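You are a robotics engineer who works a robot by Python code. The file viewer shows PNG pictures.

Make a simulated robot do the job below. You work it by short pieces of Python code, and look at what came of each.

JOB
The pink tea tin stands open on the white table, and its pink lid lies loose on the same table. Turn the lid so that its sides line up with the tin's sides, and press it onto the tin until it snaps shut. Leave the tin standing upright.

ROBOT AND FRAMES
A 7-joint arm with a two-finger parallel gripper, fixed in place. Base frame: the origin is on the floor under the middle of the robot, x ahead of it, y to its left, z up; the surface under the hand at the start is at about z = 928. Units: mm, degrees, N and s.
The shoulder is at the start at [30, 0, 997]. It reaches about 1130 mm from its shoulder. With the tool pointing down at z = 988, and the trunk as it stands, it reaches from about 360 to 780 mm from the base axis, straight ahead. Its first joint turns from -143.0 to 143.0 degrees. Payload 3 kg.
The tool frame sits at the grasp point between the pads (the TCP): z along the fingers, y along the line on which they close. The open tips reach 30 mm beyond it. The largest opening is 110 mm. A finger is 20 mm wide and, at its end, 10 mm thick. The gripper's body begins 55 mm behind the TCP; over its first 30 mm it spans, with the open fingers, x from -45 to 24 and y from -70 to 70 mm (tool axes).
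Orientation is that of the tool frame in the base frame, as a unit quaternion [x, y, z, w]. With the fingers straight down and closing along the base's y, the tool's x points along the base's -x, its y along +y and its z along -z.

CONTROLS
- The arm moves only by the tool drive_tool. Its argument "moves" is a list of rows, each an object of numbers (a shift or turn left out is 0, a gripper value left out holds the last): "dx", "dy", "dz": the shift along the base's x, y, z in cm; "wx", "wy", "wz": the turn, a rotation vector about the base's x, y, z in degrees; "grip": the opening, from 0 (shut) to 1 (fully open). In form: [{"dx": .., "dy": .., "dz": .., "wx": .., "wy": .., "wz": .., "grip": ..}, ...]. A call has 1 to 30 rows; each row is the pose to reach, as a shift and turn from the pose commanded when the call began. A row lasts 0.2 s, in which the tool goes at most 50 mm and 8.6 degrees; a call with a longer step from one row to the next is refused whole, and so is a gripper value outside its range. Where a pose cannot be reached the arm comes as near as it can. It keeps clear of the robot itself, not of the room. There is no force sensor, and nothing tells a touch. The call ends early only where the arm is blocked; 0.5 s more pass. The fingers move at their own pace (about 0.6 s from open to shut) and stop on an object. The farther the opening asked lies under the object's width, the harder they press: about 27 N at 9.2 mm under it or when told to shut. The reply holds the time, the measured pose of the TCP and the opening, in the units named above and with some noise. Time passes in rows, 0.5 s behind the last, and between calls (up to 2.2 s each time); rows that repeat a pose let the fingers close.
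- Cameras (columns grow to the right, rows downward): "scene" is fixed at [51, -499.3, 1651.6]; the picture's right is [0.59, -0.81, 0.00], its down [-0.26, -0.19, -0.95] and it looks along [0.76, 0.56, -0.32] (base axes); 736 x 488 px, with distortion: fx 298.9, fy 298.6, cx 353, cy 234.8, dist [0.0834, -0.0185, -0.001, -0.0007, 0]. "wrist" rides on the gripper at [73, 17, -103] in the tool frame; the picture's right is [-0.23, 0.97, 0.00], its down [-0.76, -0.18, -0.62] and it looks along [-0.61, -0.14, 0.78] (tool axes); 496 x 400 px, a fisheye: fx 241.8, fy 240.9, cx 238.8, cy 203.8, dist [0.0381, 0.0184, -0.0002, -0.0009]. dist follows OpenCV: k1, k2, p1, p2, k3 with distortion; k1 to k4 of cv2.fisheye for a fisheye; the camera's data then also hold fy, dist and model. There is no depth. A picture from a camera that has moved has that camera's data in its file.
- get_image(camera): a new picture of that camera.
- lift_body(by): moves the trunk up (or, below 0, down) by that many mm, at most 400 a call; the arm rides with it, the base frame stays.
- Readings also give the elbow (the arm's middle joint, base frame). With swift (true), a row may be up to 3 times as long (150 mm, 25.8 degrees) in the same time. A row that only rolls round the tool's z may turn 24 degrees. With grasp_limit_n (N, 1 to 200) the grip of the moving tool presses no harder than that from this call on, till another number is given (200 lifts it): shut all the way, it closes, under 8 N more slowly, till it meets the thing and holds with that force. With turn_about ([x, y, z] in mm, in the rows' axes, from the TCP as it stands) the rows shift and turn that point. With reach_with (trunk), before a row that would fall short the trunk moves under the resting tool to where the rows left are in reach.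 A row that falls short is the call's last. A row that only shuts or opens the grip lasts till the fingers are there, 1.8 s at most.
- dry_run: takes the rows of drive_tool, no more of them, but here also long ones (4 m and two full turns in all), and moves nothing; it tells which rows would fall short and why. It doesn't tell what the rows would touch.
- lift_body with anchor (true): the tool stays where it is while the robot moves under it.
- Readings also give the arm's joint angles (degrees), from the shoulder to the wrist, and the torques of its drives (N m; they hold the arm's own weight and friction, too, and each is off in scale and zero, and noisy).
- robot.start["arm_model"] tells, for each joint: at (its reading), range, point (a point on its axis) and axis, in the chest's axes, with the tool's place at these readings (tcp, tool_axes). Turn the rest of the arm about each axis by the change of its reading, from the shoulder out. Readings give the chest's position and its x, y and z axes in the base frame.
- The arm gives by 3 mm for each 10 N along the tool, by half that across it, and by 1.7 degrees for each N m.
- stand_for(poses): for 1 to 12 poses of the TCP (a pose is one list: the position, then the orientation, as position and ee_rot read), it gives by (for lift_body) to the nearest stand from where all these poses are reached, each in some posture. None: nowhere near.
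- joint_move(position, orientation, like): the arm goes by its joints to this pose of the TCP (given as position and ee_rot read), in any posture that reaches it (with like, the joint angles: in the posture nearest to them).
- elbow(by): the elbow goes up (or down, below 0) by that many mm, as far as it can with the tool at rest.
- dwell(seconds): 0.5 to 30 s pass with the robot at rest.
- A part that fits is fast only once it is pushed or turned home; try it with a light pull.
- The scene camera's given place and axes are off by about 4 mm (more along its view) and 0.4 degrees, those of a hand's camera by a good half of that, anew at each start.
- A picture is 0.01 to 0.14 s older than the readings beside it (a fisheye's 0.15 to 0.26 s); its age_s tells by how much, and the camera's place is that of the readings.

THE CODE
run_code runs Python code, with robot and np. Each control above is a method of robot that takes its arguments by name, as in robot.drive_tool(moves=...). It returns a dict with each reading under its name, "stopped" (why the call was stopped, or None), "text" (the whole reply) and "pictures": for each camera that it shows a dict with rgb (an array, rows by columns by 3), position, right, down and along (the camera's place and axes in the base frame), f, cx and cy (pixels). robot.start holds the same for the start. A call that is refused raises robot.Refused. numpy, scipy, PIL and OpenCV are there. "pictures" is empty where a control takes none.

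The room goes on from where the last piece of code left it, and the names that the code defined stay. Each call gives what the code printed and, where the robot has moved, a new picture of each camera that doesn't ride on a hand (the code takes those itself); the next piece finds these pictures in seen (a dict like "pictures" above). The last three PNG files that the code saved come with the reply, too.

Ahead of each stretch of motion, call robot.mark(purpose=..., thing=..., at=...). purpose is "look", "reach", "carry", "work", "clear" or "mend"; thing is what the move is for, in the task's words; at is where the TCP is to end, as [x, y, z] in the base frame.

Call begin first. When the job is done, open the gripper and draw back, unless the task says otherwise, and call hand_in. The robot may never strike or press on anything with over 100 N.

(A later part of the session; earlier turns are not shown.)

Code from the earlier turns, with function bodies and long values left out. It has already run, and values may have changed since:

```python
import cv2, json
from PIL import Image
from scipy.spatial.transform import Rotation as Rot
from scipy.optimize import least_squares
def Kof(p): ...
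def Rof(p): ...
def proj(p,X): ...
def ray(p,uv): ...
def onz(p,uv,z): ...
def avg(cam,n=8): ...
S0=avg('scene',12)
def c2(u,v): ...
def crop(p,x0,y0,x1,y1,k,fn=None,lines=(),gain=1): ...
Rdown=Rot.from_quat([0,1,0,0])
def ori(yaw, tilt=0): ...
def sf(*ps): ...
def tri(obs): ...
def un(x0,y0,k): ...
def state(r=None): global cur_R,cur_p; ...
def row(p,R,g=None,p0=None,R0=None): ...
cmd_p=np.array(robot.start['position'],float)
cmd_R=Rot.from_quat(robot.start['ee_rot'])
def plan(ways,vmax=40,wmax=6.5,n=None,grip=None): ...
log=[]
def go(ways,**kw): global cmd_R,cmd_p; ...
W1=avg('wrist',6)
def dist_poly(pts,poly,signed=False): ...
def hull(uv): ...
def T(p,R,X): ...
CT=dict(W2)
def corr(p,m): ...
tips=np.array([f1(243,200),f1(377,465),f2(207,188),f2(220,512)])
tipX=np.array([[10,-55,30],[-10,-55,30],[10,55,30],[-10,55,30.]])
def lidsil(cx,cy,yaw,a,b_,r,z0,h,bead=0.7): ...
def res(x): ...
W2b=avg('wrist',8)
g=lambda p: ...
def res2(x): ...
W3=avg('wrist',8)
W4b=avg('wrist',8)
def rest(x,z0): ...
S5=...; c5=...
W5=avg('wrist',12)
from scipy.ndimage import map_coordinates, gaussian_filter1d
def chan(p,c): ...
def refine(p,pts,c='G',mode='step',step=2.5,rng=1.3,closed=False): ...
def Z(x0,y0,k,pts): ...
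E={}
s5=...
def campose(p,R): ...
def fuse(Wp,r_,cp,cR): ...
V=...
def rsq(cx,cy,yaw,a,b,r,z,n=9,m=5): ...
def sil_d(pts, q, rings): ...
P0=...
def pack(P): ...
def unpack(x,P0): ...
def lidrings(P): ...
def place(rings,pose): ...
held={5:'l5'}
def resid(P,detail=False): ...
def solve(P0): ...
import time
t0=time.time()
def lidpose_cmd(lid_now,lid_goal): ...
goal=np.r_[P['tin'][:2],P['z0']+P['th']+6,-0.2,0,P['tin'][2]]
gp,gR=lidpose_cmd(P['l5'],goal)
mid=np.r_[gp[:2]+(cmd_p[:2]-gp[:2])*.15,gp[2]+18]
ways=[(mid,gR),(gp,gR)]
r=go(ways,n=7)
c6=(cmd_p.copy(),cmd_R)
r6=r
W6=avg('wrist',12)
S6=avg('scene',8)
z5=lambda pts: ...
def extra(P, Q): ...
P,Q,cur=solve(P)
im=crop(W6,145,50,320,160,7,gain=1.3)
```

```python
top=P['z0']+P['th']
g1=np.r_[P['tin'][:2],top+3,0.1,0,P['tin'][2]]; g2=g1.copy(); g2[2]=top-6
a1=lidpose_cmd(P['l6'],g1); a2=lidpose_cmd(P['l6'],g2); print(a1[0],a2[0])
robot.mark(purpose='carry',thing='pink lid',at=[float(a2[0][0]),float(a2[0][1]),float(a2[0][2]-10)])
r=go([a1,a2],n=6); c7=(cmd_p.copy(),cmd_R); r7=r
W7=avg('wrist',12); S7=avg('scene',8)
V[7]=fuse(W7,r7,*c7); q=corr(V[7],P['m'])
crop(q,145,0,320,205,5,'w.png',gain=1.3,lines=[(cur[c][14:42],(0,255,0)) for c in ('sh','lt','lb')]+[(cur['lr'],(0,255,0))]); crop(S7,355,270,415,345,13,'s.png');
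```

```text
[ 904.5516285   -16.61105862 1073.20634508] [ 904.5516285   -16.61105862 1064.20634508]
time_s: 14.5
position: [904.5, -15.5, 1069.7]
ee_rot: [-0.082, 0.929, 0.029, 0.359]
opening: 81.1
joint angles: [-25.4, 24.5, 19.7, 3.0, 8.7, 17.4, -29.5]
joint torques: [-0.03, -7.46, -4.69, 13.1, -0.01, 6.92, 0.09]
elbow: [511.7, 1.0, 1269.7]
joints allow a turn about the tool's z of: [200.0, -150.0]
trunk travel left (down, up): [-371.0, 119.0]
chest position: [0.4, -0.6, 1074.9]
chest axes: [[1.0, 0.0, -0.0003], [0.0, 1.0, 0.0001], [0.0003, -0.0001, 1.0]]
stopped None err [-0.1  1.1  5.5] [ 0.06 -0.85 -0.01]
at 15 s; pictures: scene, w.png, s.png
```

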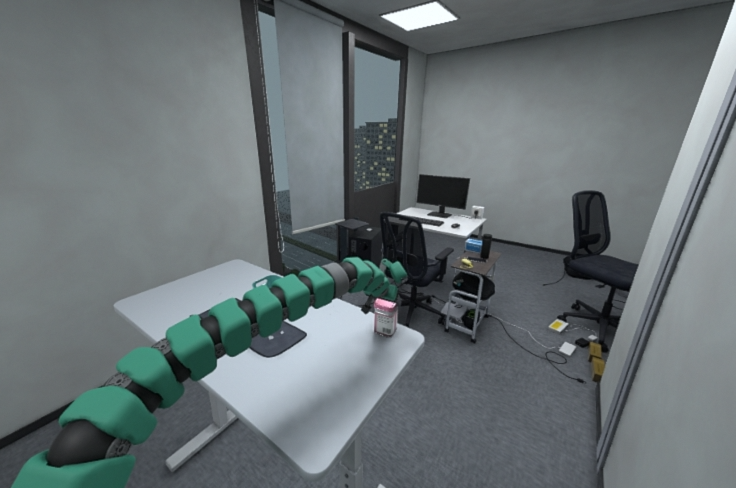

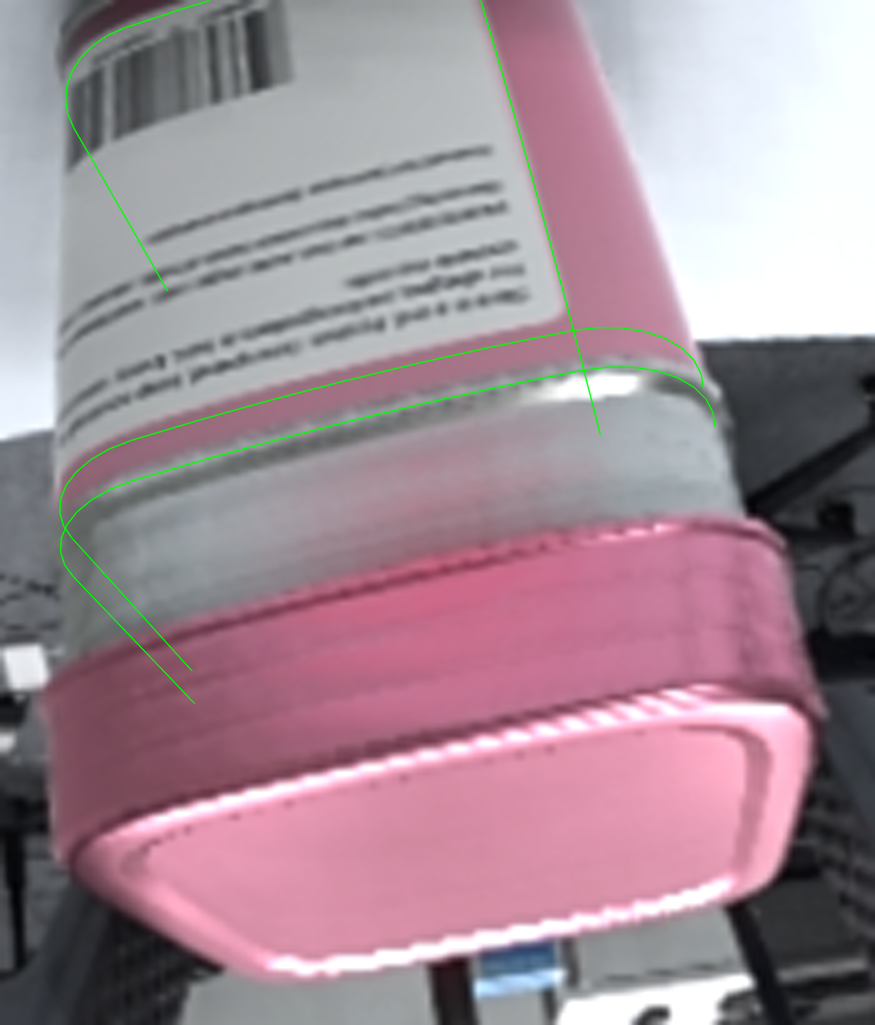

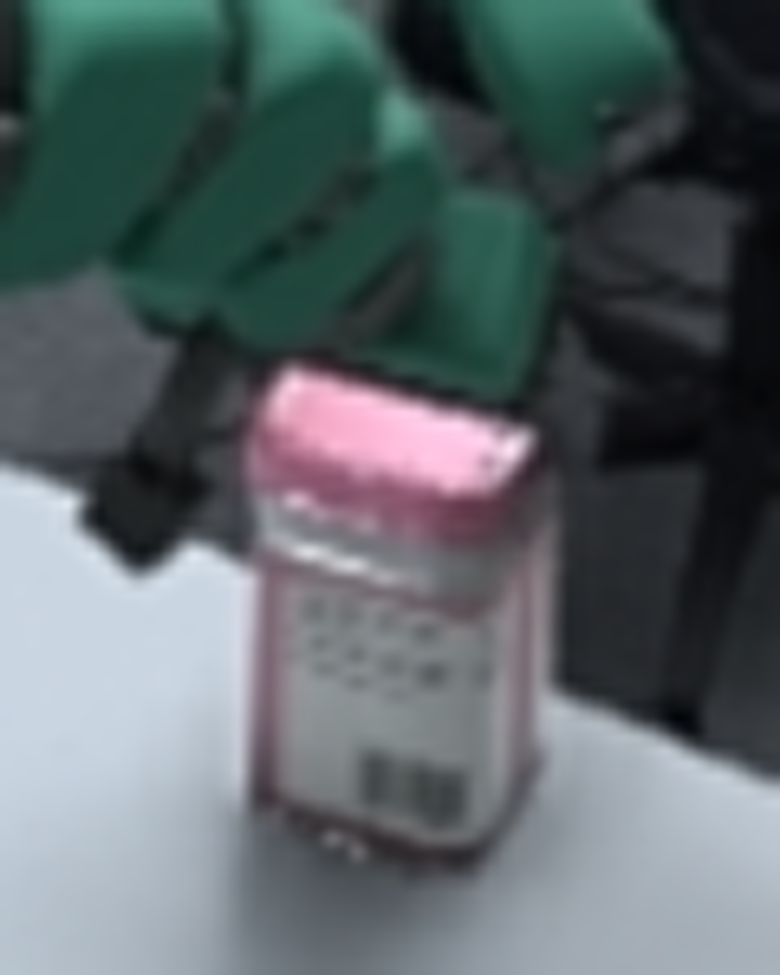

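```python
am=robot.start['arm_model']
def fk(qa):
    pts=[np.array(p,float) for p in am['point']]; ax=[np.array(a,float) for a in am['axis']]; tcp=np.array(am['tcp'],float); Rt=np.eye(3)
    for i in range(7):
        R=Rot.from_rotvec(ax[i]*np.radians(qa[i]-am['at'][i])).as_matrix()
        for j in range(i+1,7): pts[j]=pts[i]+R@(pts[j]-pts[i]); ax[j]=R@ax[j]
        tcp=pts[i]+R@(tcp-pts[i])
    return pts,ax,tcp
def wrench(ra,rb):
    pts,ax,tcp=fk(rb['joint angles']); J=np.array([np.r_[np.cross(a,(tcp-p)/1000),a] for p,a in zip(pts,ax)])
    dt=np.array(rb['joint torques'])-np.array(ra['joint torques'])
    print('tcp',(tcp+rb['chest position']).round(1),'dtau',dt.round(2)); print(J.round(2))
    w=np.linalg.lstsq(J[:,:3],-dt,rcond=None)[0]; print('F only',w.round(1),(J[:,:3]@w+dt).round(2))
    w=np.linalg.lstsq(J,-dt,rcond=None)[0]; print('wrench',w.round(2),(J@w+dt).round(2))
wrench(r6,r7)
def auto_tin(k,W,shift=(0,0)):
    pass
E['lid7']=refine(W7,Z(145,95,7,s5),'C',step=4)
E['sh7']=refine(W7,z5([(68,520),(120,480),(200,450),(300,421),(400,395),(500,373),(620,356),(690,368)]),'C',step=3)
E['lt7']=refine(W7,z5([(66,475),(120,442),(200,412),(300,381),(400,354),(535,323)]),'C',step=3)
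E['lr7']=refine(W7,z5([(484,10),(523,150),(562,295)]),'C',step=3)
E['side7']=np.vstack([refine(W7,z5([(578,10),(640,175),(700,330)]),'G',step=3),refine(W7,z5([(57,200),(56,300),(55,420)]),'G')])
held[7]='l7'; P['l7']=g2+[0,0,4.5,0,0,0]; P['n7']=np.zeros(6)
def extra(P,Q):
    o={}
    def rel(k):
        l=P[held[k]];Rq=Rof(Q[k]); return Rq@(l[:3]-Q[k]['position']),Rot.from_matrix(Rq)*Rot.from_euler('xyz',l[3:],degrees=True)
    a,Ra=rel(5);b,Rb=rel(6); o['same']=np.r_[(a-b)/.15,(Ra*Rb.inv()).as_rotvec(degrees=True)/.15]
    c,Rc=rel(7); o['same7']=np.r_[(c-b)/.4,(Rc*Rb.inv()).as_rotvec(degrees=True)/1]
    return o
P,Q,cur=solve(P)
im=crop(W7,145,50,320,205,7,gain=1.3)
for k,v in E.items():
    if '7' in k:
        for u_ in v: cv2.circle(im,tuple(np.round((u_-[145,50]+.5)*7-.5).astype(int).tolist()),2,(255,255,0),-1)
Image.fromarray(im).save('e.png')
```

```text
tcp [809.   23.5 972.2] dtau [-0.93 19.92 -0.04 18.16 -0.52  7.78  0.14]
[[ 0.02 -0.78  0.    0.    0.   -1.  ]
 [-0.66 -0.32 -2.05 -1.29  2.71 -0.  ]
 [-0.16 -1.06 -0.18  0.51  0.24 -1.92]
 [-0.9   0.47 -1.39  0.87  3.84  0.72]
 [ 0.05  0.23  0.08  0.97 -0.22  0.02]
 [-0.42  0.22 -0.35  0.62  2.77  0.98]
 [ 0.    0.    0.    0.67  0.11 -0.74]]
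F only [ 9. -2.  7.] [ 0.81  0.26 -0.68 -0.59  0.07  1.18  0.14]
wrench [-0.6  -1.07  8.06 -0.28 -1.66 -0.35] [ 0.23 -0.05 -0.14  0.11 -0.04 -0.09  0.02]
m [-1.8  -0.05  1.48  0.01 -0.22 -0.16] +- [0.35 0.5  0.64 0.08 0.11 0.07]
z0 925.38 +- 0.71
lid [703.16 -50.59   0.23] +- [0.72 0.33 0.2 ]
la 75.14 +- 0.31
lr 13.03 +- 0.31
lh 18.67 +- 0.16
bead 0.76 +- 0.12
ch 1.13 +- 0.34
ins 5.84 +- 0.17
ri 12.23 +- 0.67
hi 18.08 +- 0.17
l4 [-0.39 -0.56] +- [0.37 0.37]
l5 [ 918.67  -17.78 1087.45   -0.23   -0.48   12.98] +- [0.83 0.33 0.68 0.17 0.16 0.27]
tin [914.13 -15.23   9.71] +- [0.87 0.31 0.19]
na 72.57 +- 0.39
nr 14.46 +- 0.41
th 113.95 +- 0.35
wt 0.45 +- 0.21
ba 72.16 +- 0.42
br 13.04 +- 0.44
hs 91.77 +- 0.3
lt 86.45 +- 0.3
lb 11.32 +- 0.26
ly 23.09 +- 0.15
bb 0.6 +- 0.45
tw 9.42 +- 0.16
tz 29.61 +- 0.7
n1 [ 0.25 -0.27  0.68 -0.06 -0.05  0.01] +- [0.38 0.42 0.45 0.07 0.07 0.07]
n2 [ 0.24  1.2  -0.58 -0.04 -0.    0.02] +- [0.32 0.4  0.39 0.07 0.06 0.07]
n3 [ 0.04 -0.48 -0.55  0.03 -0.04  0.06] +- [0.29 0.37 0.36 0.07 0.08 0.08]
n4 [-0.44 -0.24  0.48  0.16  0.07  0.04] +- [0.44 0.36 0.36 0.08 0.08 0.08]
n5 [-0.09 -0.35  0.13 -0.03 -0.02 -0.02] +- [0.32 0.42 0.34 0.07 0.08 0.07]
l6 [ 914.96  -14.24 1045.59    0.45   -0.16    9.43] +- [0.82 0.33 0.66 0.17 0.16 0.26]
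n6 [-0.19  0.07 -0.14 -0.01  0.   -0.21] +- [0.32 0.32 0.33 0.08 0.07 0.11]
l7 [ 914.23  -14.61 1037.96   -0.06   -0.86    9.87] +- [0.82 0.33 0.67 0.2  0.18 0.33]
n7 [ 0.17  1.16 -0.02  0.01 -0.   -0.04] +- [0.31 0.37 0.34 0.08 0.07 0.08]
{'pri': 0.6, 'n1': 0.8, 'n2': 1.25, 'n3': 0.77, 'n4': 1.1, 'n5': 0.4, 'n6': 1.09, 'n7': 1.09, 'lid1': 0.52, 'lid2': 0.47, 'lid3': 0.73, 'lid4': 0.79, 'lid5': 0.58, 'lid6': 0.64, 'lid7': 0.66, 'in1': 0.26, 'in2': 0.22, 'rim5n': 0.87, 'rim5r': 0.59, 'rim5f': 0.52, 'rim1': 0.76, 'sh5': 0.46, 'sh2': 0.16, 'sh1': 0.23, 'lt5': 0.34, 'lt2': 0.13, 'lt1': 0.25, 'lb1': 0.11, 'lb2': 0.26, 'lb4': 0.28, 'lr1': 0.11, 'lr2': 0.11, 'lr4': 0.21, 'lr5': 0.87, 'bot1': 0.19, 'bot2': 0.25, 'bot4': 0.27, 'side1': 0.61, 'side5': 0.69, 'rim6n': 0.52, 'sh6': 0.42, 'lt6': 0.29, 'lr6': 0.21, 'side6': 0.68, 'sh7': 0.45, 'lt7': 0.11, 'lr7': 0.14, 'side7': 0.48, 'tips': 0.42, 'same': 0.31, 'same7': 0.06}
view 5 tin-lid x,y / gap / yaw [-4.54  2.55 48.12 -3.28] +- [0.6  0.17 0.28]
view 6 tin-lid x,y / gap / yaw [-0.83 -0.98  6.27  0.27] +- [0.62 0.14 0.28]
view 7 tin-lid x,y / gap / yaw [-0.1  -0.62 -1.37 -0.17] +- [0.65 0.15 0.35]
at 15 s; pictures: e.png
```

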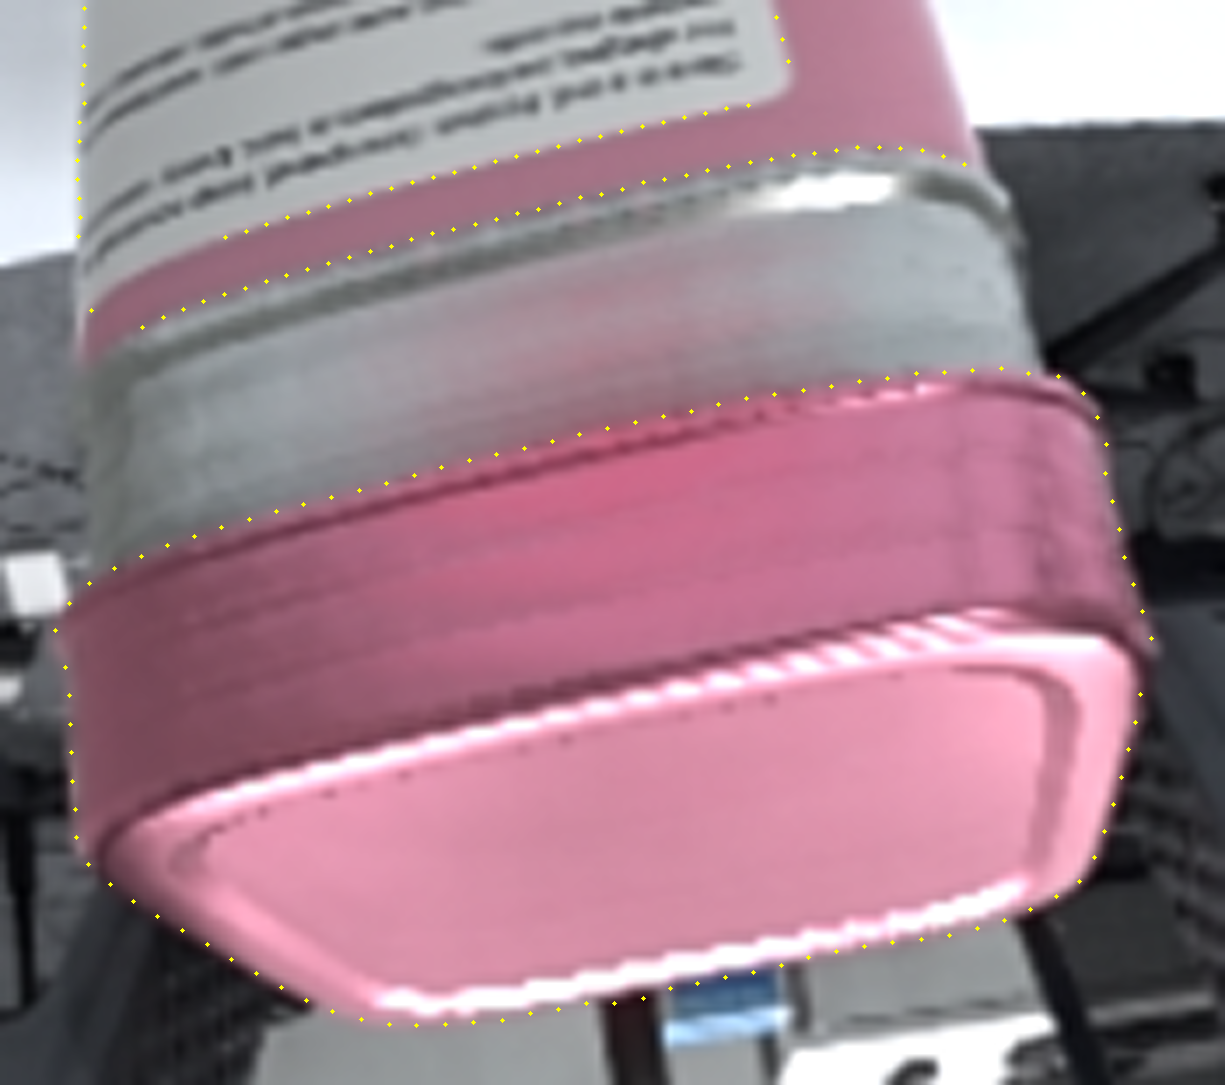

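```python
def shift(A,B,x0,y0,x1,y1):
    a=chan(A,'L');b=chan(B,'L'); yy,xx=np.mgrid[y0:y1,x0:x1]; ref=a[y0:y1,x0:x1].ravel()
    f=least_squares(lambda p:map_coordinates(b,[yy.ravel()+p[1],xx.ravel()+p[0]],order=3)*p[2]+p[3]-ref,[0,0,1,0],loss='soft_l1',f_scale=3); return f.x[:2].round(2)
for nm,B in (('S5',S5),('S6',S6),('S7',S7)):
    print(nm,'upper',shift(S0,B,373,316,396,324),'lower',shift(S0,B,373,326,396,338),'table corner',shift(S0,B,410,328,430,348))
im=np.hstack([crop(S,365,290,405,342,10,gain=1.2) for S in (S0,S6,S7)]); Image.fromarray(im).save('s.png')
print(r6['joint torques'],r7['joint torques'])
```

```text
S5 upper [0.03 0.06] lower [0.07 0.1 ] table corner [0.12 0.04]
S6 upper [0.03 0.1 ] lower [0.  0.1] table corner [0.12 0.02]
S7 upper [0.02 0.11] lower [-0.01  0.13] table corner [0.12 0.02]
[0.9, -27.38, -4.65, -5.06, 0.51, -0.86, -0.05] [-0.03, -7.46, -4.69, 13.1, -0.01, 6.92, 0.09]
at 15 s; pictures: s.png
```

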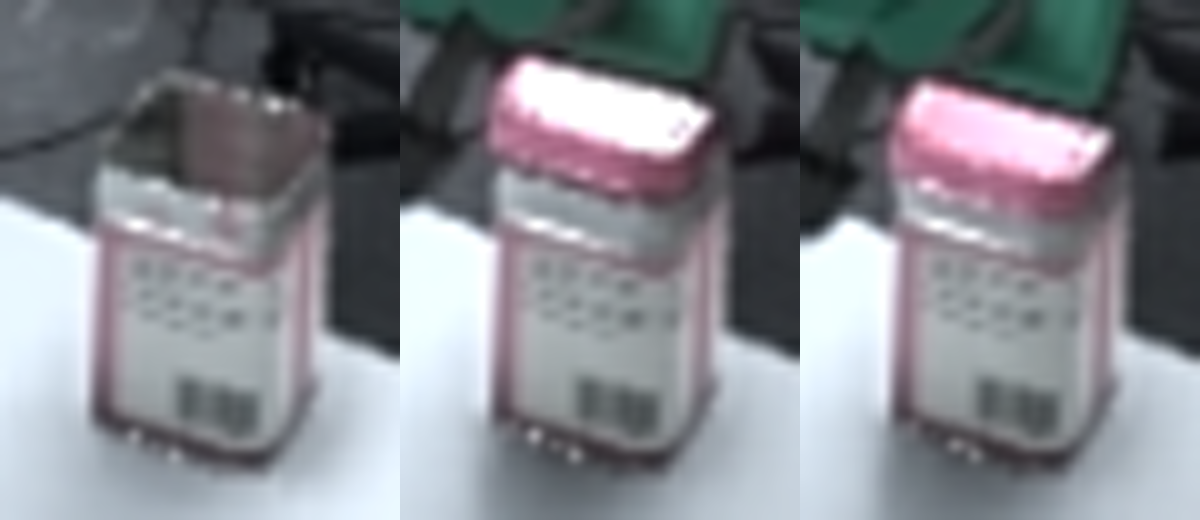

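```python
yw=P['tin'][2]; u=np.array([np.cos(np.radians(yw)),np.sin(np.radians(yw)),0]); v=np.array([-u[1],u[0],0])
virt=g2.copy()
def vgo(new,n=5,**kw):
    global virt
    a=lidpose_cmd(virt,new); virt=np.array(new); return go([a],n=n,**kw)
new=virt.copy(); new[:3]+=1.6*u-0.5*v+[0,0,-4.5]; new[4]=0.8
robot.mark(purpose='work',thing='pink lid onto the tea tin',at=[905.,-16.5,1054.])
r8=vgo(new)
W8=avg('wrist',12); S8=avg('scene',8)
print('upper',shift(S0,S8,373,316,396,324),'lower',shift(S0,S8,373,326,396,338))
crop(W8,145,0,320,205,5,'w.png',gain=1.3); crop(S8,355,270,415,345,13,'s.png');
```

```text
time_s: 16.0
position: [906.8, -16.6, 1061.3]
ee_rot: [-0.082, 0.935, 0.03, 0.344]
opening: 80.6
joint angles: [-24.2, 25.5, 18.8, 1.8, 9.6, 18.9, -28.0]
joint torques: [0.5, -28.74, -3.97, -5.12, 0.43, -0.97, 0.08]
elbow: [519.5, 3.7, 1262.4]
joints allow a turn about the tool's z of: [200.0, -150.0]
trunk travel left (down, up): [-371.0, 119.0]
chest position: [0.8, -0.5, 1074.8]
chest axes: [[1.0, 0.0, -0.0008], [0.0, 1.0, 0.0], [0.0008, 0.0, 1.0]]
stopped None err [0.2 0.2 1.5] [0.14 0.22 0.03]
upper [0.22 0.08] lower [0.07 0.02]
at 16 s; pictures: scene, w.png, s.png
```

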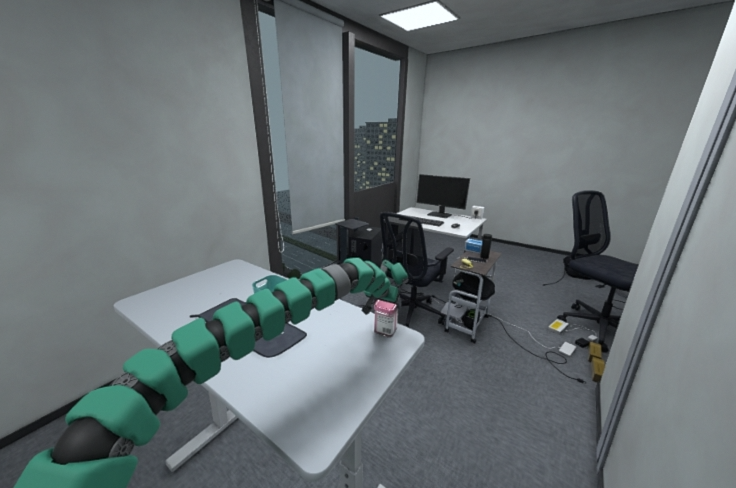

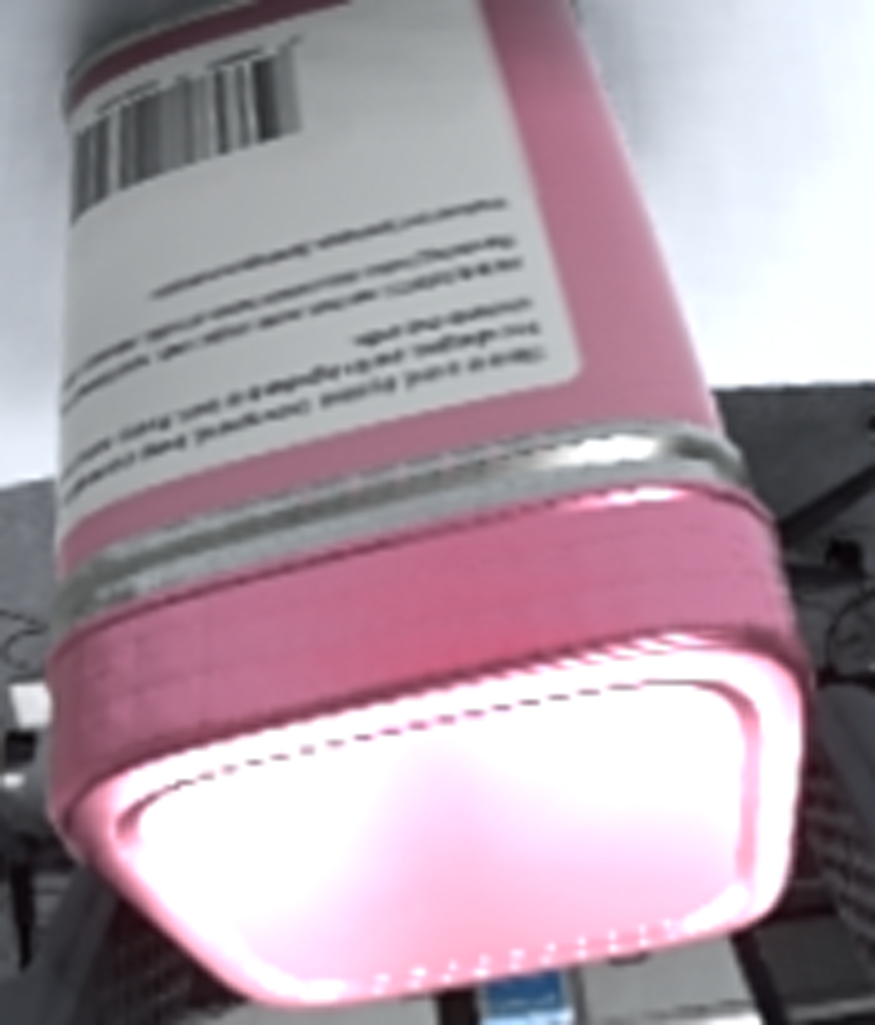

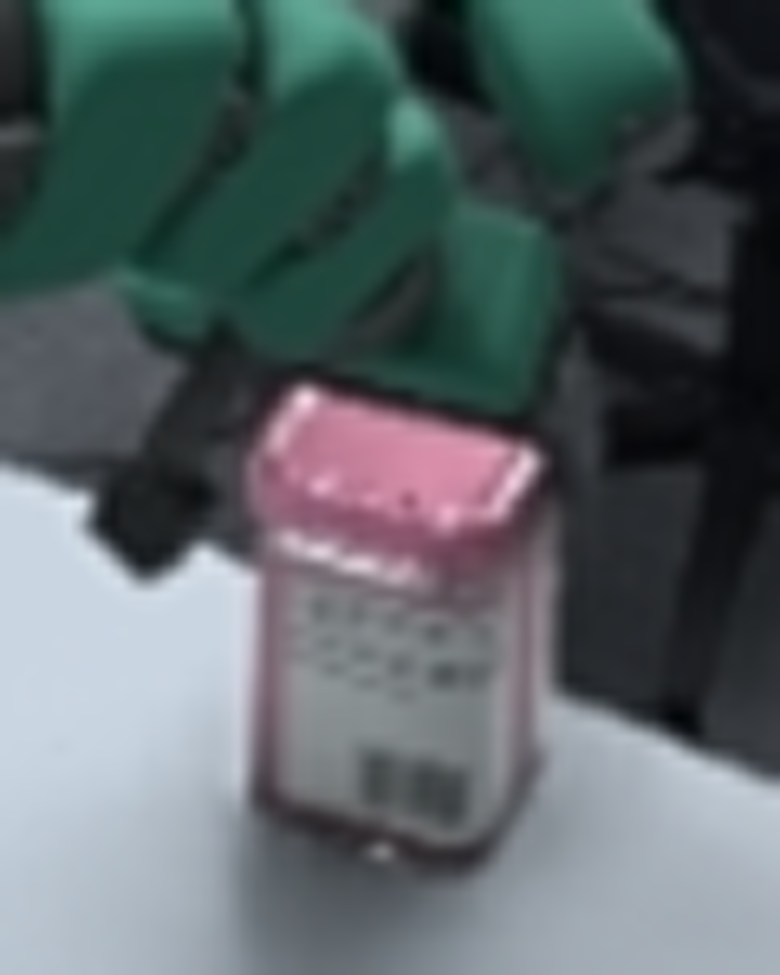

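```python
c8=(cmd_p.copy(),cmd_R); V[8]=fuse(W8,r8,*c8)
crop(W8,145,70,320,210,7,'w.png',gain=0.9)
s8=z5([(50,665),(85,630),(150,602),(250,568),(400,529),(550,495),(680,480),(740,493),(772,525),(792,610),(808,690),(805,780),(797,870),(775,920),(720,942),(600,968),(450,995),(330,1012),(265,1005),(210,975),(140,915),(70,850),(50,810),(48,730)])
E8={}
E8['lid']=np.vstack([refine(W8,s8[:11],'C',step=4),refine(W8,s8[11:20],'G',step=4),refine(W8,s8[20:],'C',step=4)])
E8['in']=refine(W8,z5([(122,832),(160,800),(250,768),(400,730),(550,698),(680,681),(735,698),(752,750),(748,870)]),'G','valley',step=4)
E8['sh']=refine(W8,z5([(72,575),(120,545),(200,516),(300,487),(400,462),(500,439),(630,420),(705,425)]),'C',step=3)
E8['lt']=refine(W8,z5([(70,530),(120,503),(200,476),(300,446),(400,420),(550,386)]),'C',step=3)
E8['lr']=refine(W8,z5([(482,10),(530,185),(577,355)]),'C',step=3)
E8['lb']=refine(W8,z5([(78,112),(120,80),(200,50),(320,14)]),'C',step=3)
E8['side']=np.vstack([refine(W8,z5([(582,40),(648,210),(712,380)]),'G',step=3),refine(W8,z5([(63,230),(61,350),(58,470)]),'G')])
def fitview(Vk,Ek,l0,free_tin=True,show='w2.png'):
    LR=lidrings(P); a=P['la']-2*P['ins']; inr=rsq(0,0,0,a,a,P['ri'],P['hi'])
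    ba,br=P['ba'],P['br']; na,nr=P['na'],P['nr']
    TC={'sh':rsq(0,0,0,ba,ba,br,P['hs']),'lt':rsq(0,0,0,ba,ba,br,P['lt']),'lb':rsq(0,0,0,ba,ba,br,P['lb']),'lr':np.c_[np.full(12,-ba/2),np.full(12,P['ly']),np.linspace(0,100,12)],'b0':rsq(0,0,0,ba,ba,br,0),'rim':rsq(0,0,0,na-2*P['wt'],na-2*P['wt'],nr-P['wt'],P['th'])}
    t0=np.r_[P['tin'][:2],P['z0'],0,0,P['tin'][2]]
    def rs(x):
        q=corr(Vk,P['m']+x[12:18]); o=[x[12:18]/[.45,.45,.45,.08,.08,.08],(x[6:12]-t0)/([3,3,.5,1,1,2] if free_tin else [.01]*6)]
        o.append(sil_d(Ek['lid'],q,place(LR,x[:6]))/.7)
        if 'in' in Ek:o.append(dist_poly(Ek['in'],proj(q,place([inr],x[:6])[0]))/.5)
        C=dict(zip(TC,place(list(TC.values()),x[6:12])))
        for k in ('sh','lt','lb','lr','rim'):
            if k in Ek and len(Ek[k]): o.append(dist_poly(Ek[k],proj(q,C[k] if k=='lr' else C[k][14:42]))/.5)
        o.append(sil_d(Ek['side'],q,[C['b0'],C['sh']])/.7)
        return np.concatenate(o)
    f=least_squares(rs,np.r_[l0,t0,np.zeros(6)],loss='soft_l1',f_scale=1.5,x_scale='jac'); x=f.x
    print('lid',x[:6].round(2),'tin',x[6:12].round(2),'n',x[12:].round(2),'rms',np.sqrt(np.mean(f.fun**2)).round(2))
    Rt=Rot.from_euler('xyz',x[9:12],degrees=True);Rl=Rot.from_euler('xyz',x[3:6],degrees=True)
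    rel=lambda X:Rt.inv().apply(Rl.apply(X)+x[:3]-x[6:9])-[0,0,P['th']]
    print('lid in tin frame (z from rim)',rel(np.zeros(3)).round(2),(Rt.inv()*Rl).as_euler('xyz',degrees=True).round(2),'far edge',rel(np.array([37,0,0.])).round(2),'near edge',rel(np.array([-37,0,0.])).round(2))
    q=corr(Vk,P['m']+x[12:18]); C=dict(zip(TC,place(list(TC.values()),x[6:12])))
    crop(q,145,0,320,210,5,show,lines=[(c if k=='lr' else c[14:42],(0,255,0)) for k,c in C.items()]+[(c,(0,200,255)) for c in place(LR[::2]+[inr],x[:6])])
    return x
x8=fitview(V[8],E8,np.r_[915,-15,1032,0,-10,9.7])
x8f=fitview(V[8],E8,np.r_[915,-15,1032,0,-10,9.7],False,'w3.png')
```

```text
lid [ 916.44  -14.66 1028.49    0.3    -5.65   10.05] tin [915.4  -15.33 925.37  -0.05  -0.08   9.94] n [ 0.   -0.   -0.03 -0.    0.   -0.  ] rms 0.52
lid in tin frame (z from rim) [  1.28   0.38 -10.83] [ 0.36 -5.57  0.1 ] far edge [38.11  0.44 -7.24] near edge [-35.54   0.32 -14.42]
lid [ 915.23  -14.58 1028.57    0.37   -5.6     9.99] tin [914.13 -15.23 925.38  -0.    -0.     9.71] n [ 0.17 -0.04 -1.18 -0.06  0.04 -0.07] rms 0.56
lid in tin frame (z from rim) [  1.2    0.45 -10.76] [ 0.37 -5.6   0.29] far edge [38.03  0.64 -7.15] near edge [-35.62   0.27 -14.37]
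at 16 s; pictures: w.png, w2.png, w3.png
```

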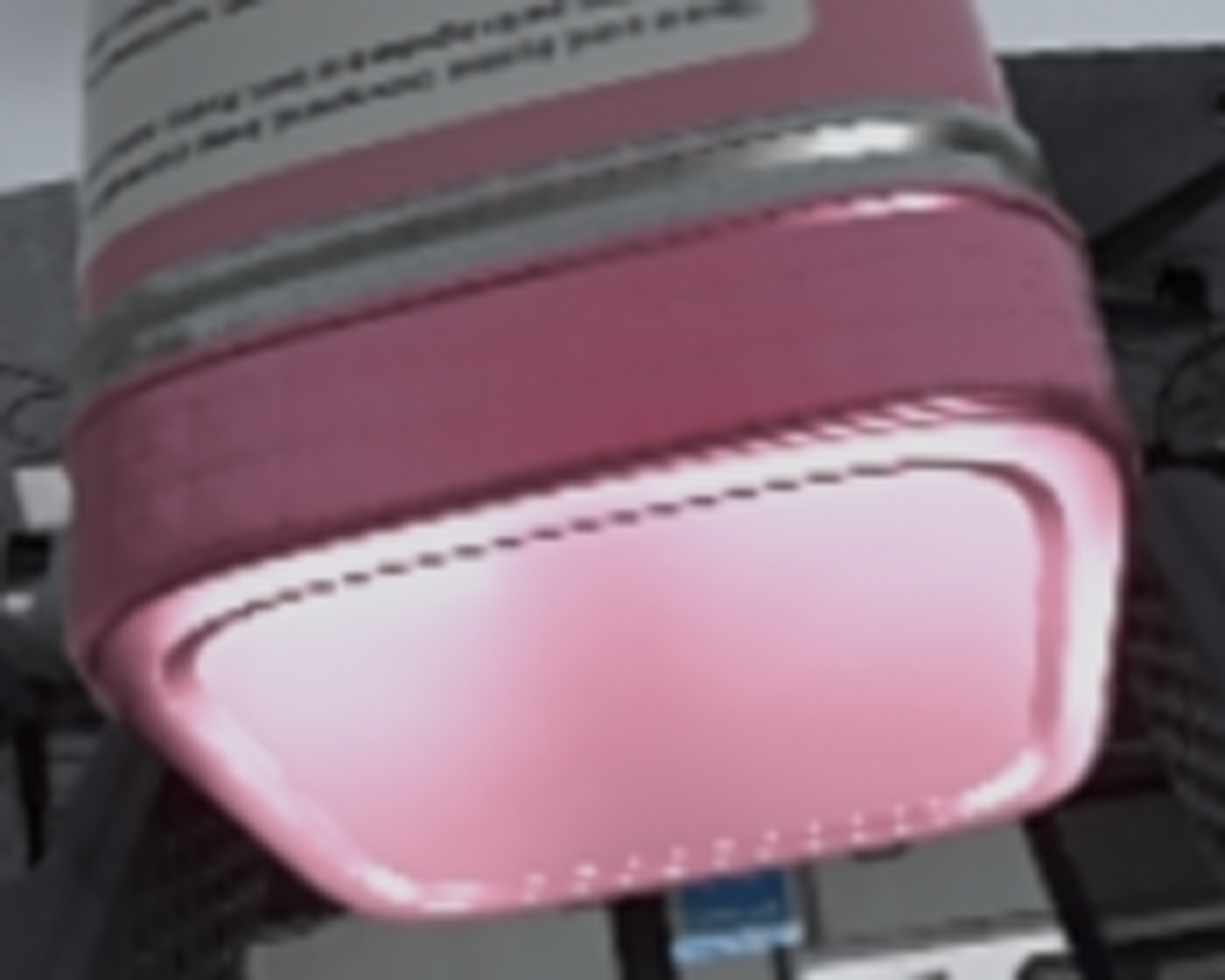

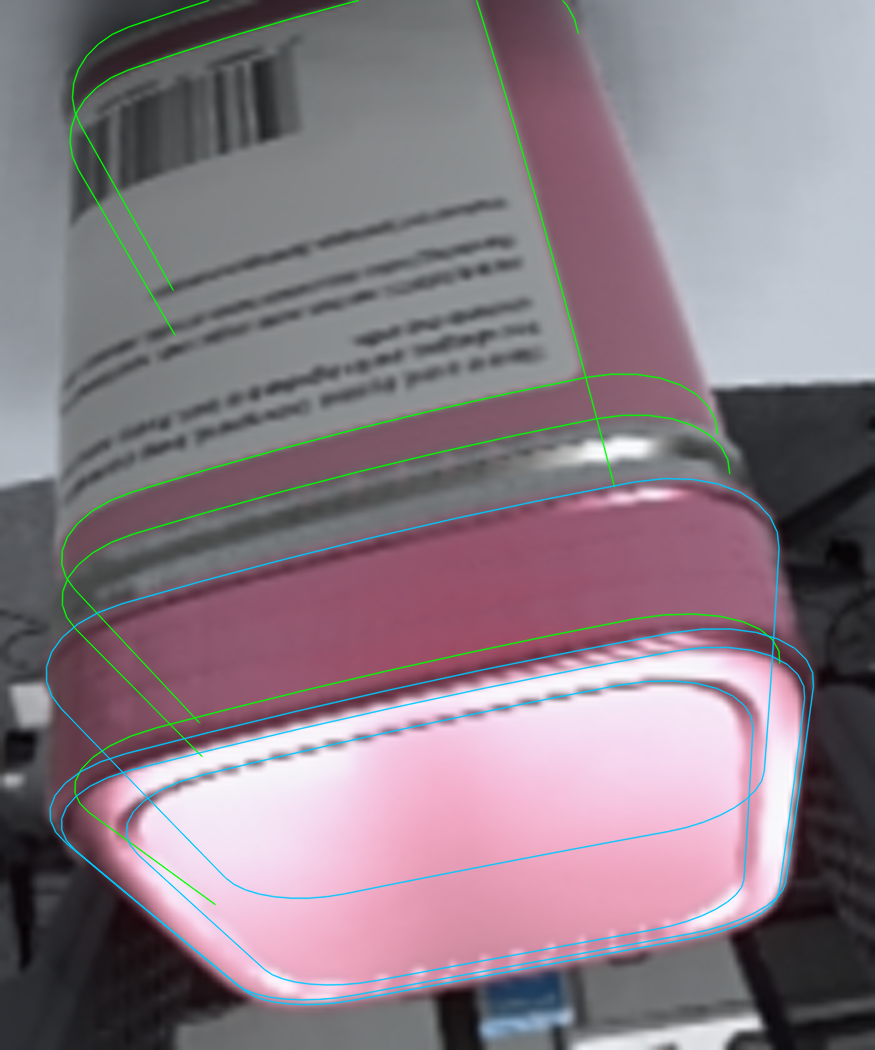

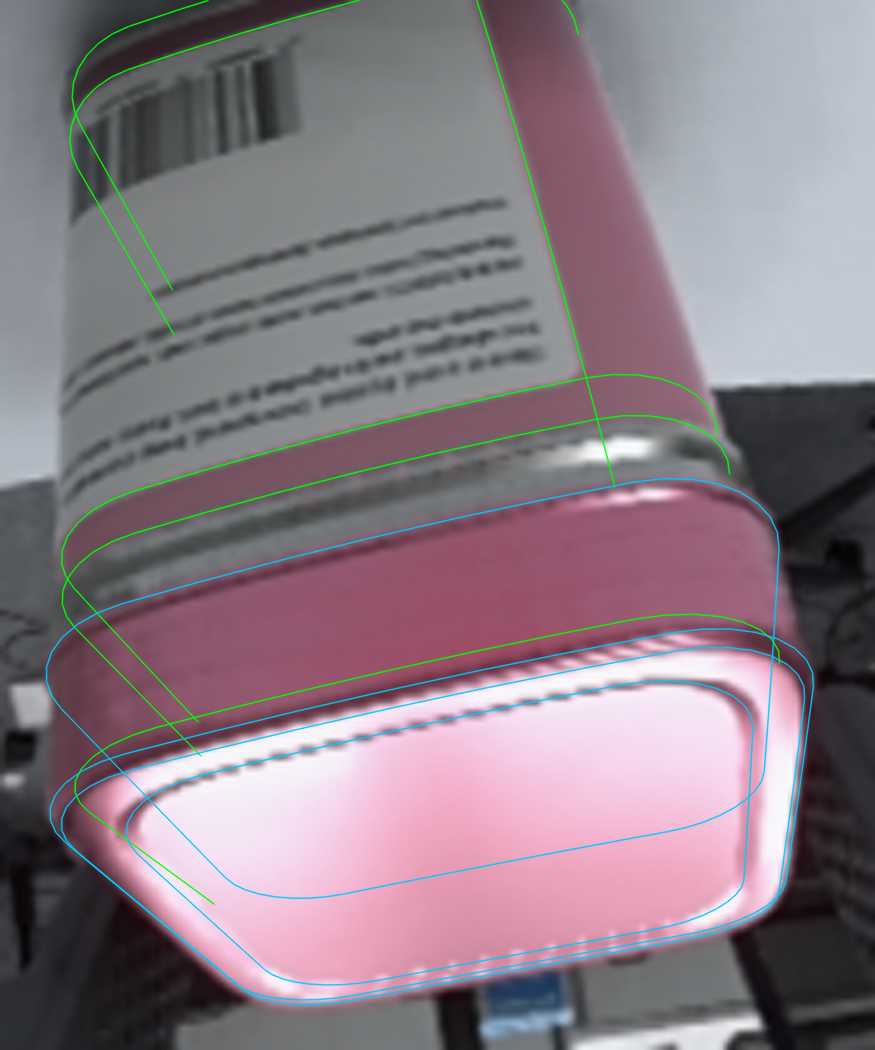

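```python
virt=x8[:6].copy(); tc=x8[6:8].copy(); yw=x8[11]; top=x8[8]+P['th']
u=np.array([np.cos(np.radians(yw)),np.sin(np.radians(yw)),0]); v=np.array([-u[1],u[0],0])
ga=np.r_[np.r_[tc,top-13]+.4*u+.3*v,0.1,0,yw+.1]; gb=np.r_[np.r_[tc,top-21]+1.3*u+.3*v,0.1,0.3,yw+.1]
a1=lidpose_cmd(virt,ga);a2=lidpose_cmd(virt,gb)
print(a1[0],a2[0],(a2[1]*Rdown.inv()).as_euler('xyz',degrees=True))
rows=plan([a1,a2],n=8,vmax=4,wmax=3)
d=robot.dry_run(moves=rows+[row(a2[0]+3*u-[0,0,8],a2[1],None,cmd_p,cmd_R)])['text']; print(d)
if d.startswith('every'):
    robot.mark(purpose='work',thing='pink lid onto the tea tin',at=[float(t) for t in a2[0]])
    r9=go([a1,a2],n=8,vmax=4,wmax=3); virt=gb.copy(); c9=(cmd_p.copy(),cmd_R)
    W9=avg('wrist',12); S9=avg('scene',8)
    print('upper',shift(S0,S9,373,316,396,324),'lower',shift(S0,S9,373,326,396,338))
    crop(W9,145,0,320,210,5,'w.png',gain=1.2); crop(S9,355,270,415,345,13,'s.png');
```

```text
[ 909.0087106   -16.40291426 1058.50675771] [ 910.06123332  -16.21809274 1050.54234591] [ -0.4833599  -34.63250785  10.283287  ]
every row is in reach
time_s: 17.7
position: [909.6, -16.2, 1056.1]
ee_rot: [-0.082, 0.951, 0.024, 0.298]
opening: 81.0
joint angles: [-17.3, 28.7, 14.1, -3.1, 10.5, 24.4, -21.4]
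joint torques: [2.32, 2.55, -0.16, 10.14, -1.14, 6.92, -0.15]
elbow: [536.3, -4.4, 1227.8]
joints allow a turn about the tool's z of: [190.0, -160.0]
trunk travel left (down, up): [-371.0, 119.0]
chest position: [0.3, -0.5, 1076.0]
chest axes: [[1.0, 0.0, -0.0001], [0.0, 1.0, -0.0001], [0.0001, 0.0001, 1.0]]
stopped None err [-0.5  0.   5.6] [ 0.24 -0.11 -0.21]
upper [0.37 0.05] lower [0.23 0.02]
at 18 s; pictures: scene, w.png, s.png
```

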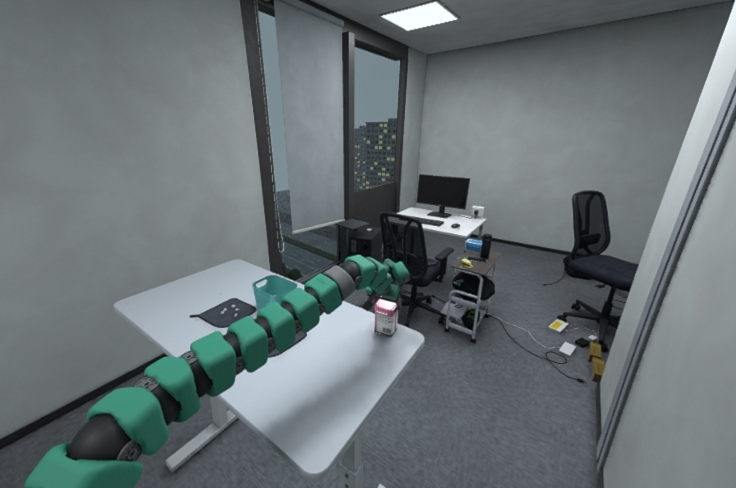

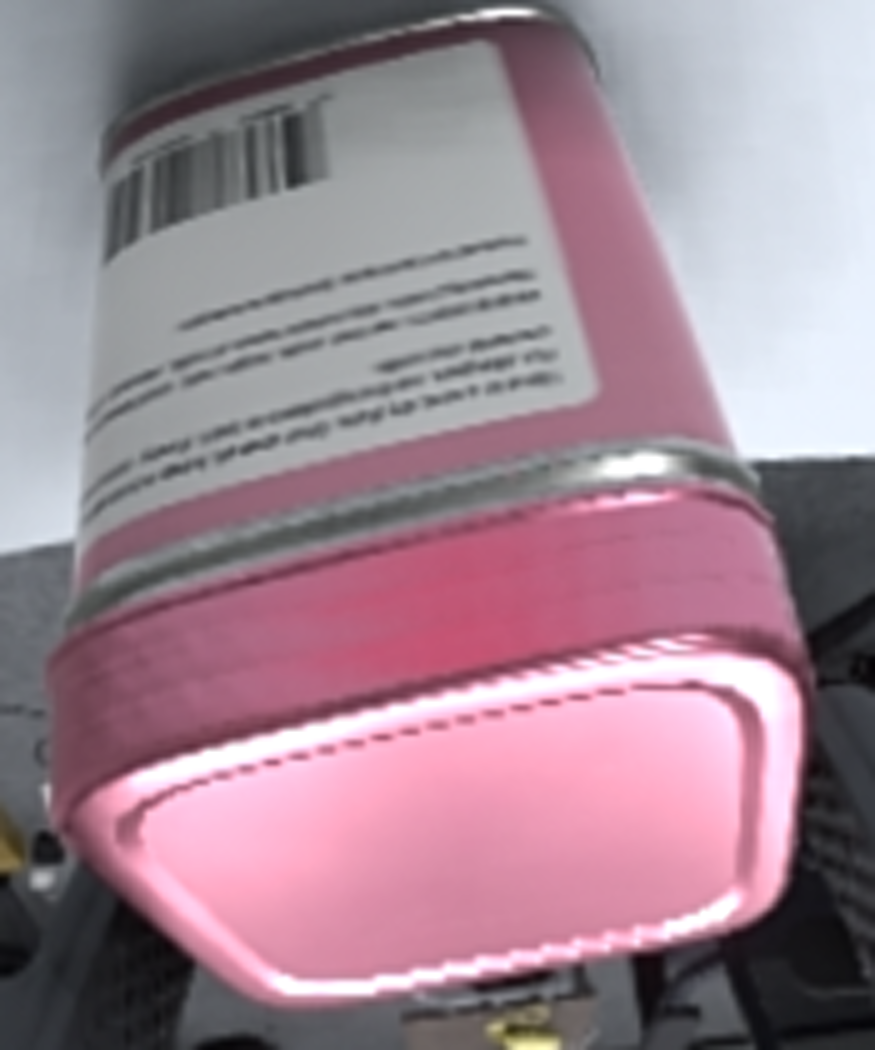

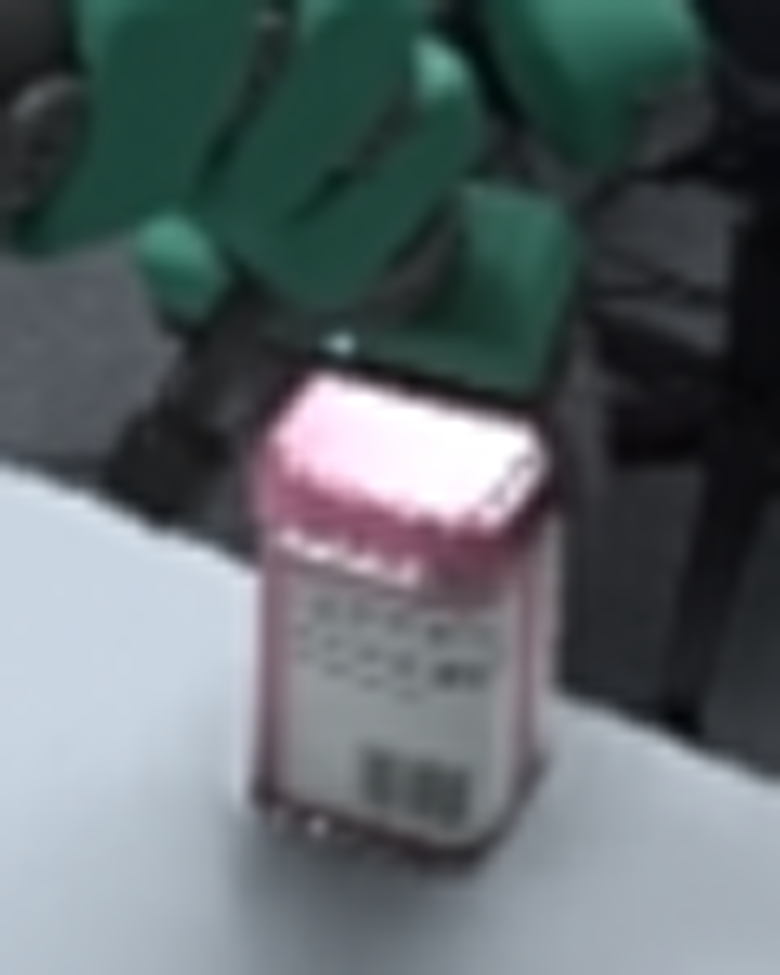

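```python
def fuse2(Wp,r_):
    qs=[Wp,campose(np.array(r_['position']),Rot.from_quat(r_['ee_rot']))]; o=dict(Wp)
    for k in ('position','right','down','along'): o[k]=np.mean([q[k] for q in qs],0)
    return o
def edges9(W,dy=0):
    Ek={}
    Ek['lid']=np.vstack([refine(W,s8[:11],'C',step=4),refine(W,s8[11:20],'G',step=4),refine(W,s8[20:],'C',step=4)])
    Ek['in']=refine(W,z5([(122,832),(160,800),(250,768),(400,730),(550,698),(680,681),(735,698),(752,750),(748,870)]),'G','valley',step=4)
    o=np.array([0,dy])
    Ek['sh']=refine(W,z5([(88,592),(130,563),(200,535),(300,504),(400,478),(500,456),(640,436),(725,445)])+o,'C',step=3)
    Ek['lt']=refine(W,z5([(88,550),(130,522),(200,497),(300,466),(400,440),(570,406)])+o,'C',step=3)
    Ek['lr']=refine(W,z5([(503,60),(550,220),(596,378)])+o,'C',step=3)
    Ek['lb']=refine(W,z5([(112,170),(150,138),(220,108),(340,70),(470,42)])+o,'C',step=3)
    Ek['side']=np.vstack([refine(W,z5([(606,100),(670,260),(732,420)])+o,'G',step=3),refine(W,z5([(95,260),(85,400),(77,520)])+o,'G')])
    return Ek
V9=fuse2(W9,r9); E9=edges9(W9)
x9=fitview(V9,E9,np.r_[916,-15,1023,0,0,10])
crop(W9,145,70,320,170,7,'w.png',gain=1.2);
```

```text
lid [ 916.26  -15.3  1023.72    0.48   -0.54   10.38] tin [915.56 -14.84 925.44  -0.01  -0.37   9.82] n [-0.01 -0.05 -0.02 -0.01  0.    0.  ] rms 0.68
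lid in tin frame (z from rim) [  1.24  -0.6  -15.67] [ 0.5  -0.18  0.56] far edge [ 38.24  -0.23 -15.56] near edge [-35.76  -0.96 -15.79]
at 18 s; pictures: w2.png, w.png
```

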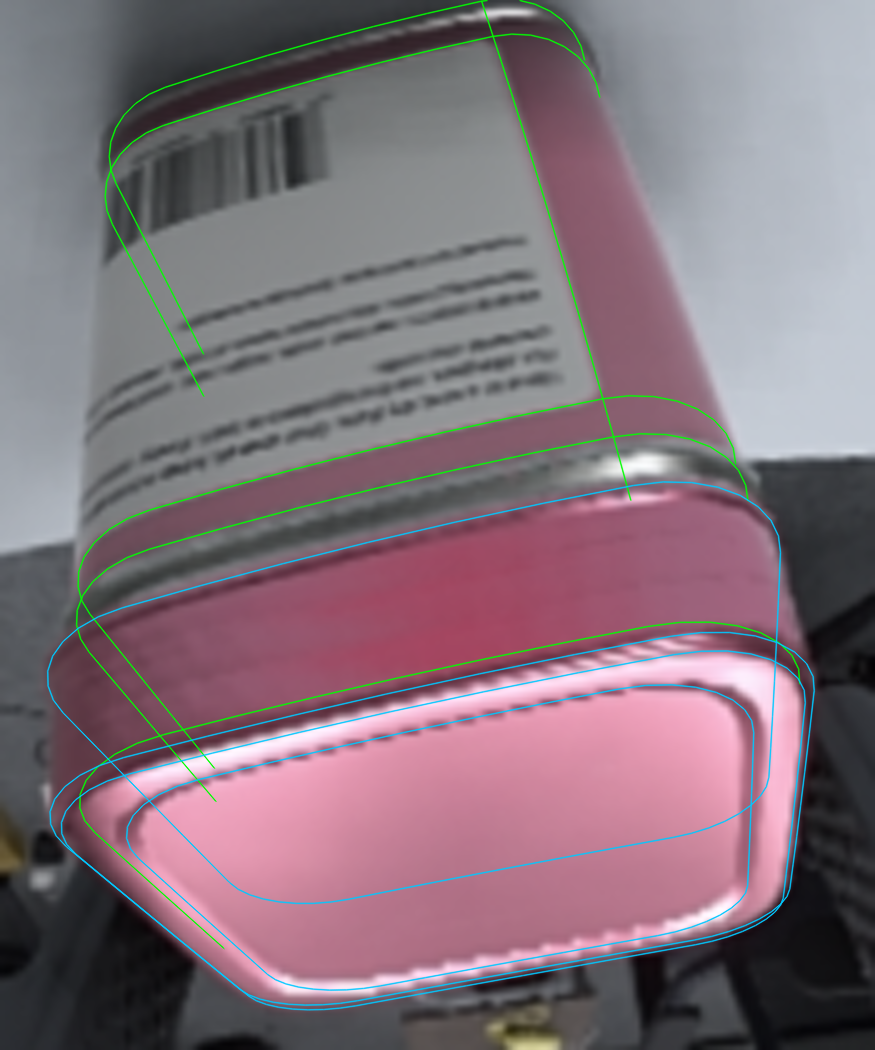

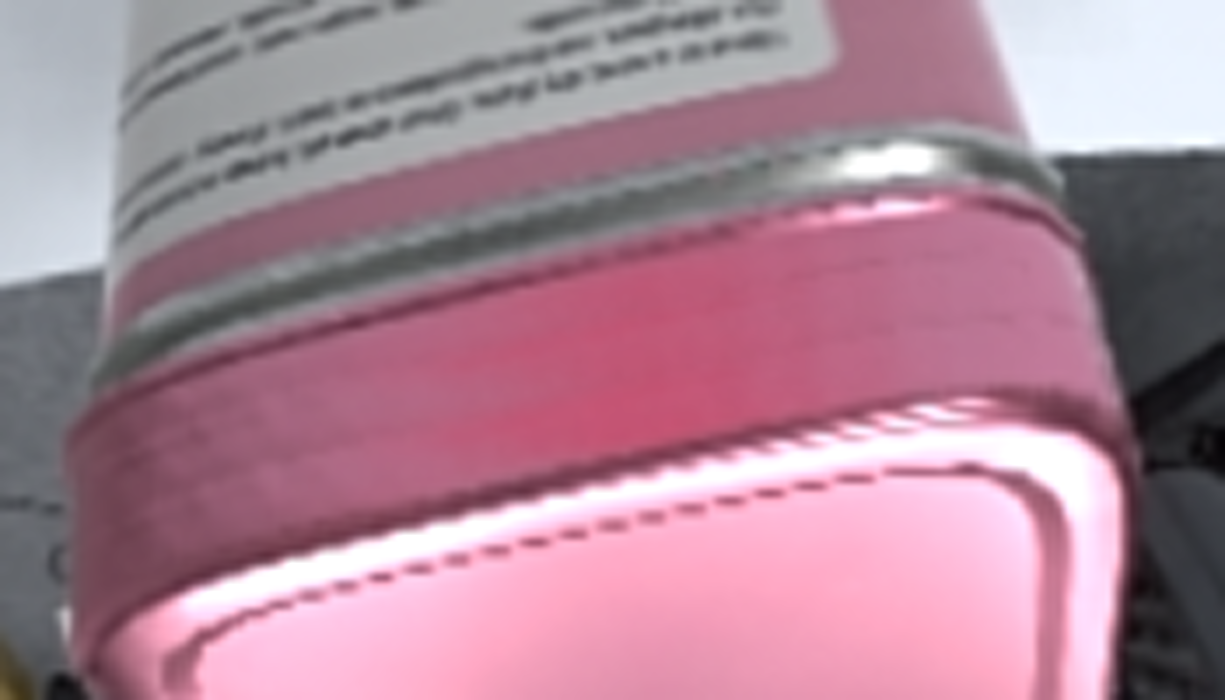

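```python
new=virt.copy(); new[:3]+=1.0*u+0.2*v+[0,0,-4.5]; new[4]+=0.2
robot.mark(purpose='work',thing='pink lid onto the tea tin',at=[910.,-16.,1053.])
r10=vgo(new,n=4)
W10=avg('wrist',12); S10=avg('scene',8)
print('upper',shift(S0,S10,373,316,396,324),'lower',shift(S0,S10,373,326,396,338))
sft=shift(W9,W10,175,50,270,90); print(sft, 'lid in hand',shift(W9,W10,165,125,300,195))
crop(W10,145,70,320,170,7,'w.png',gain=1.2); crop(S10,355,270,415,345,13,'s.png');
```

```text
time_s: 18.9
position: [909.5, -16.2, 1055.9]
ee_rot: [-0.082, 0.949, 0.025, 0.302]
opening: 81.0
joint angles: [-17.7, 28.6, 14.4, -2.9, 10.6, 24.1, -21.8]
joint torques: [0.84, 20.12, 0.25, 26.66, -1.33, 10.06, -0.16]
elbow: [536.3, -4.4, 1227.8]
joints allow a turn about the tool's z of: [190.0, -160.0]
trunk travel left (down, up): [-371.0, 119.0]
chest position: [-1.1, 0.6, 1075.9]
chest axes: [[1.0, 0.0, 0.0006], [0.0, 1.0, 0.0], [-0.0006, 0.0, 1.0]]
stopped None err [-1.6 -0.4  9.8] [ 0.42 -0.8  -0.17]
upper [0.38 0.09] lower [ 0.29 -0.02]
[-1.52  0.95] lid in hand [0.48 1.17]
at 19 s; pictures: scene, w.png, s.png
```

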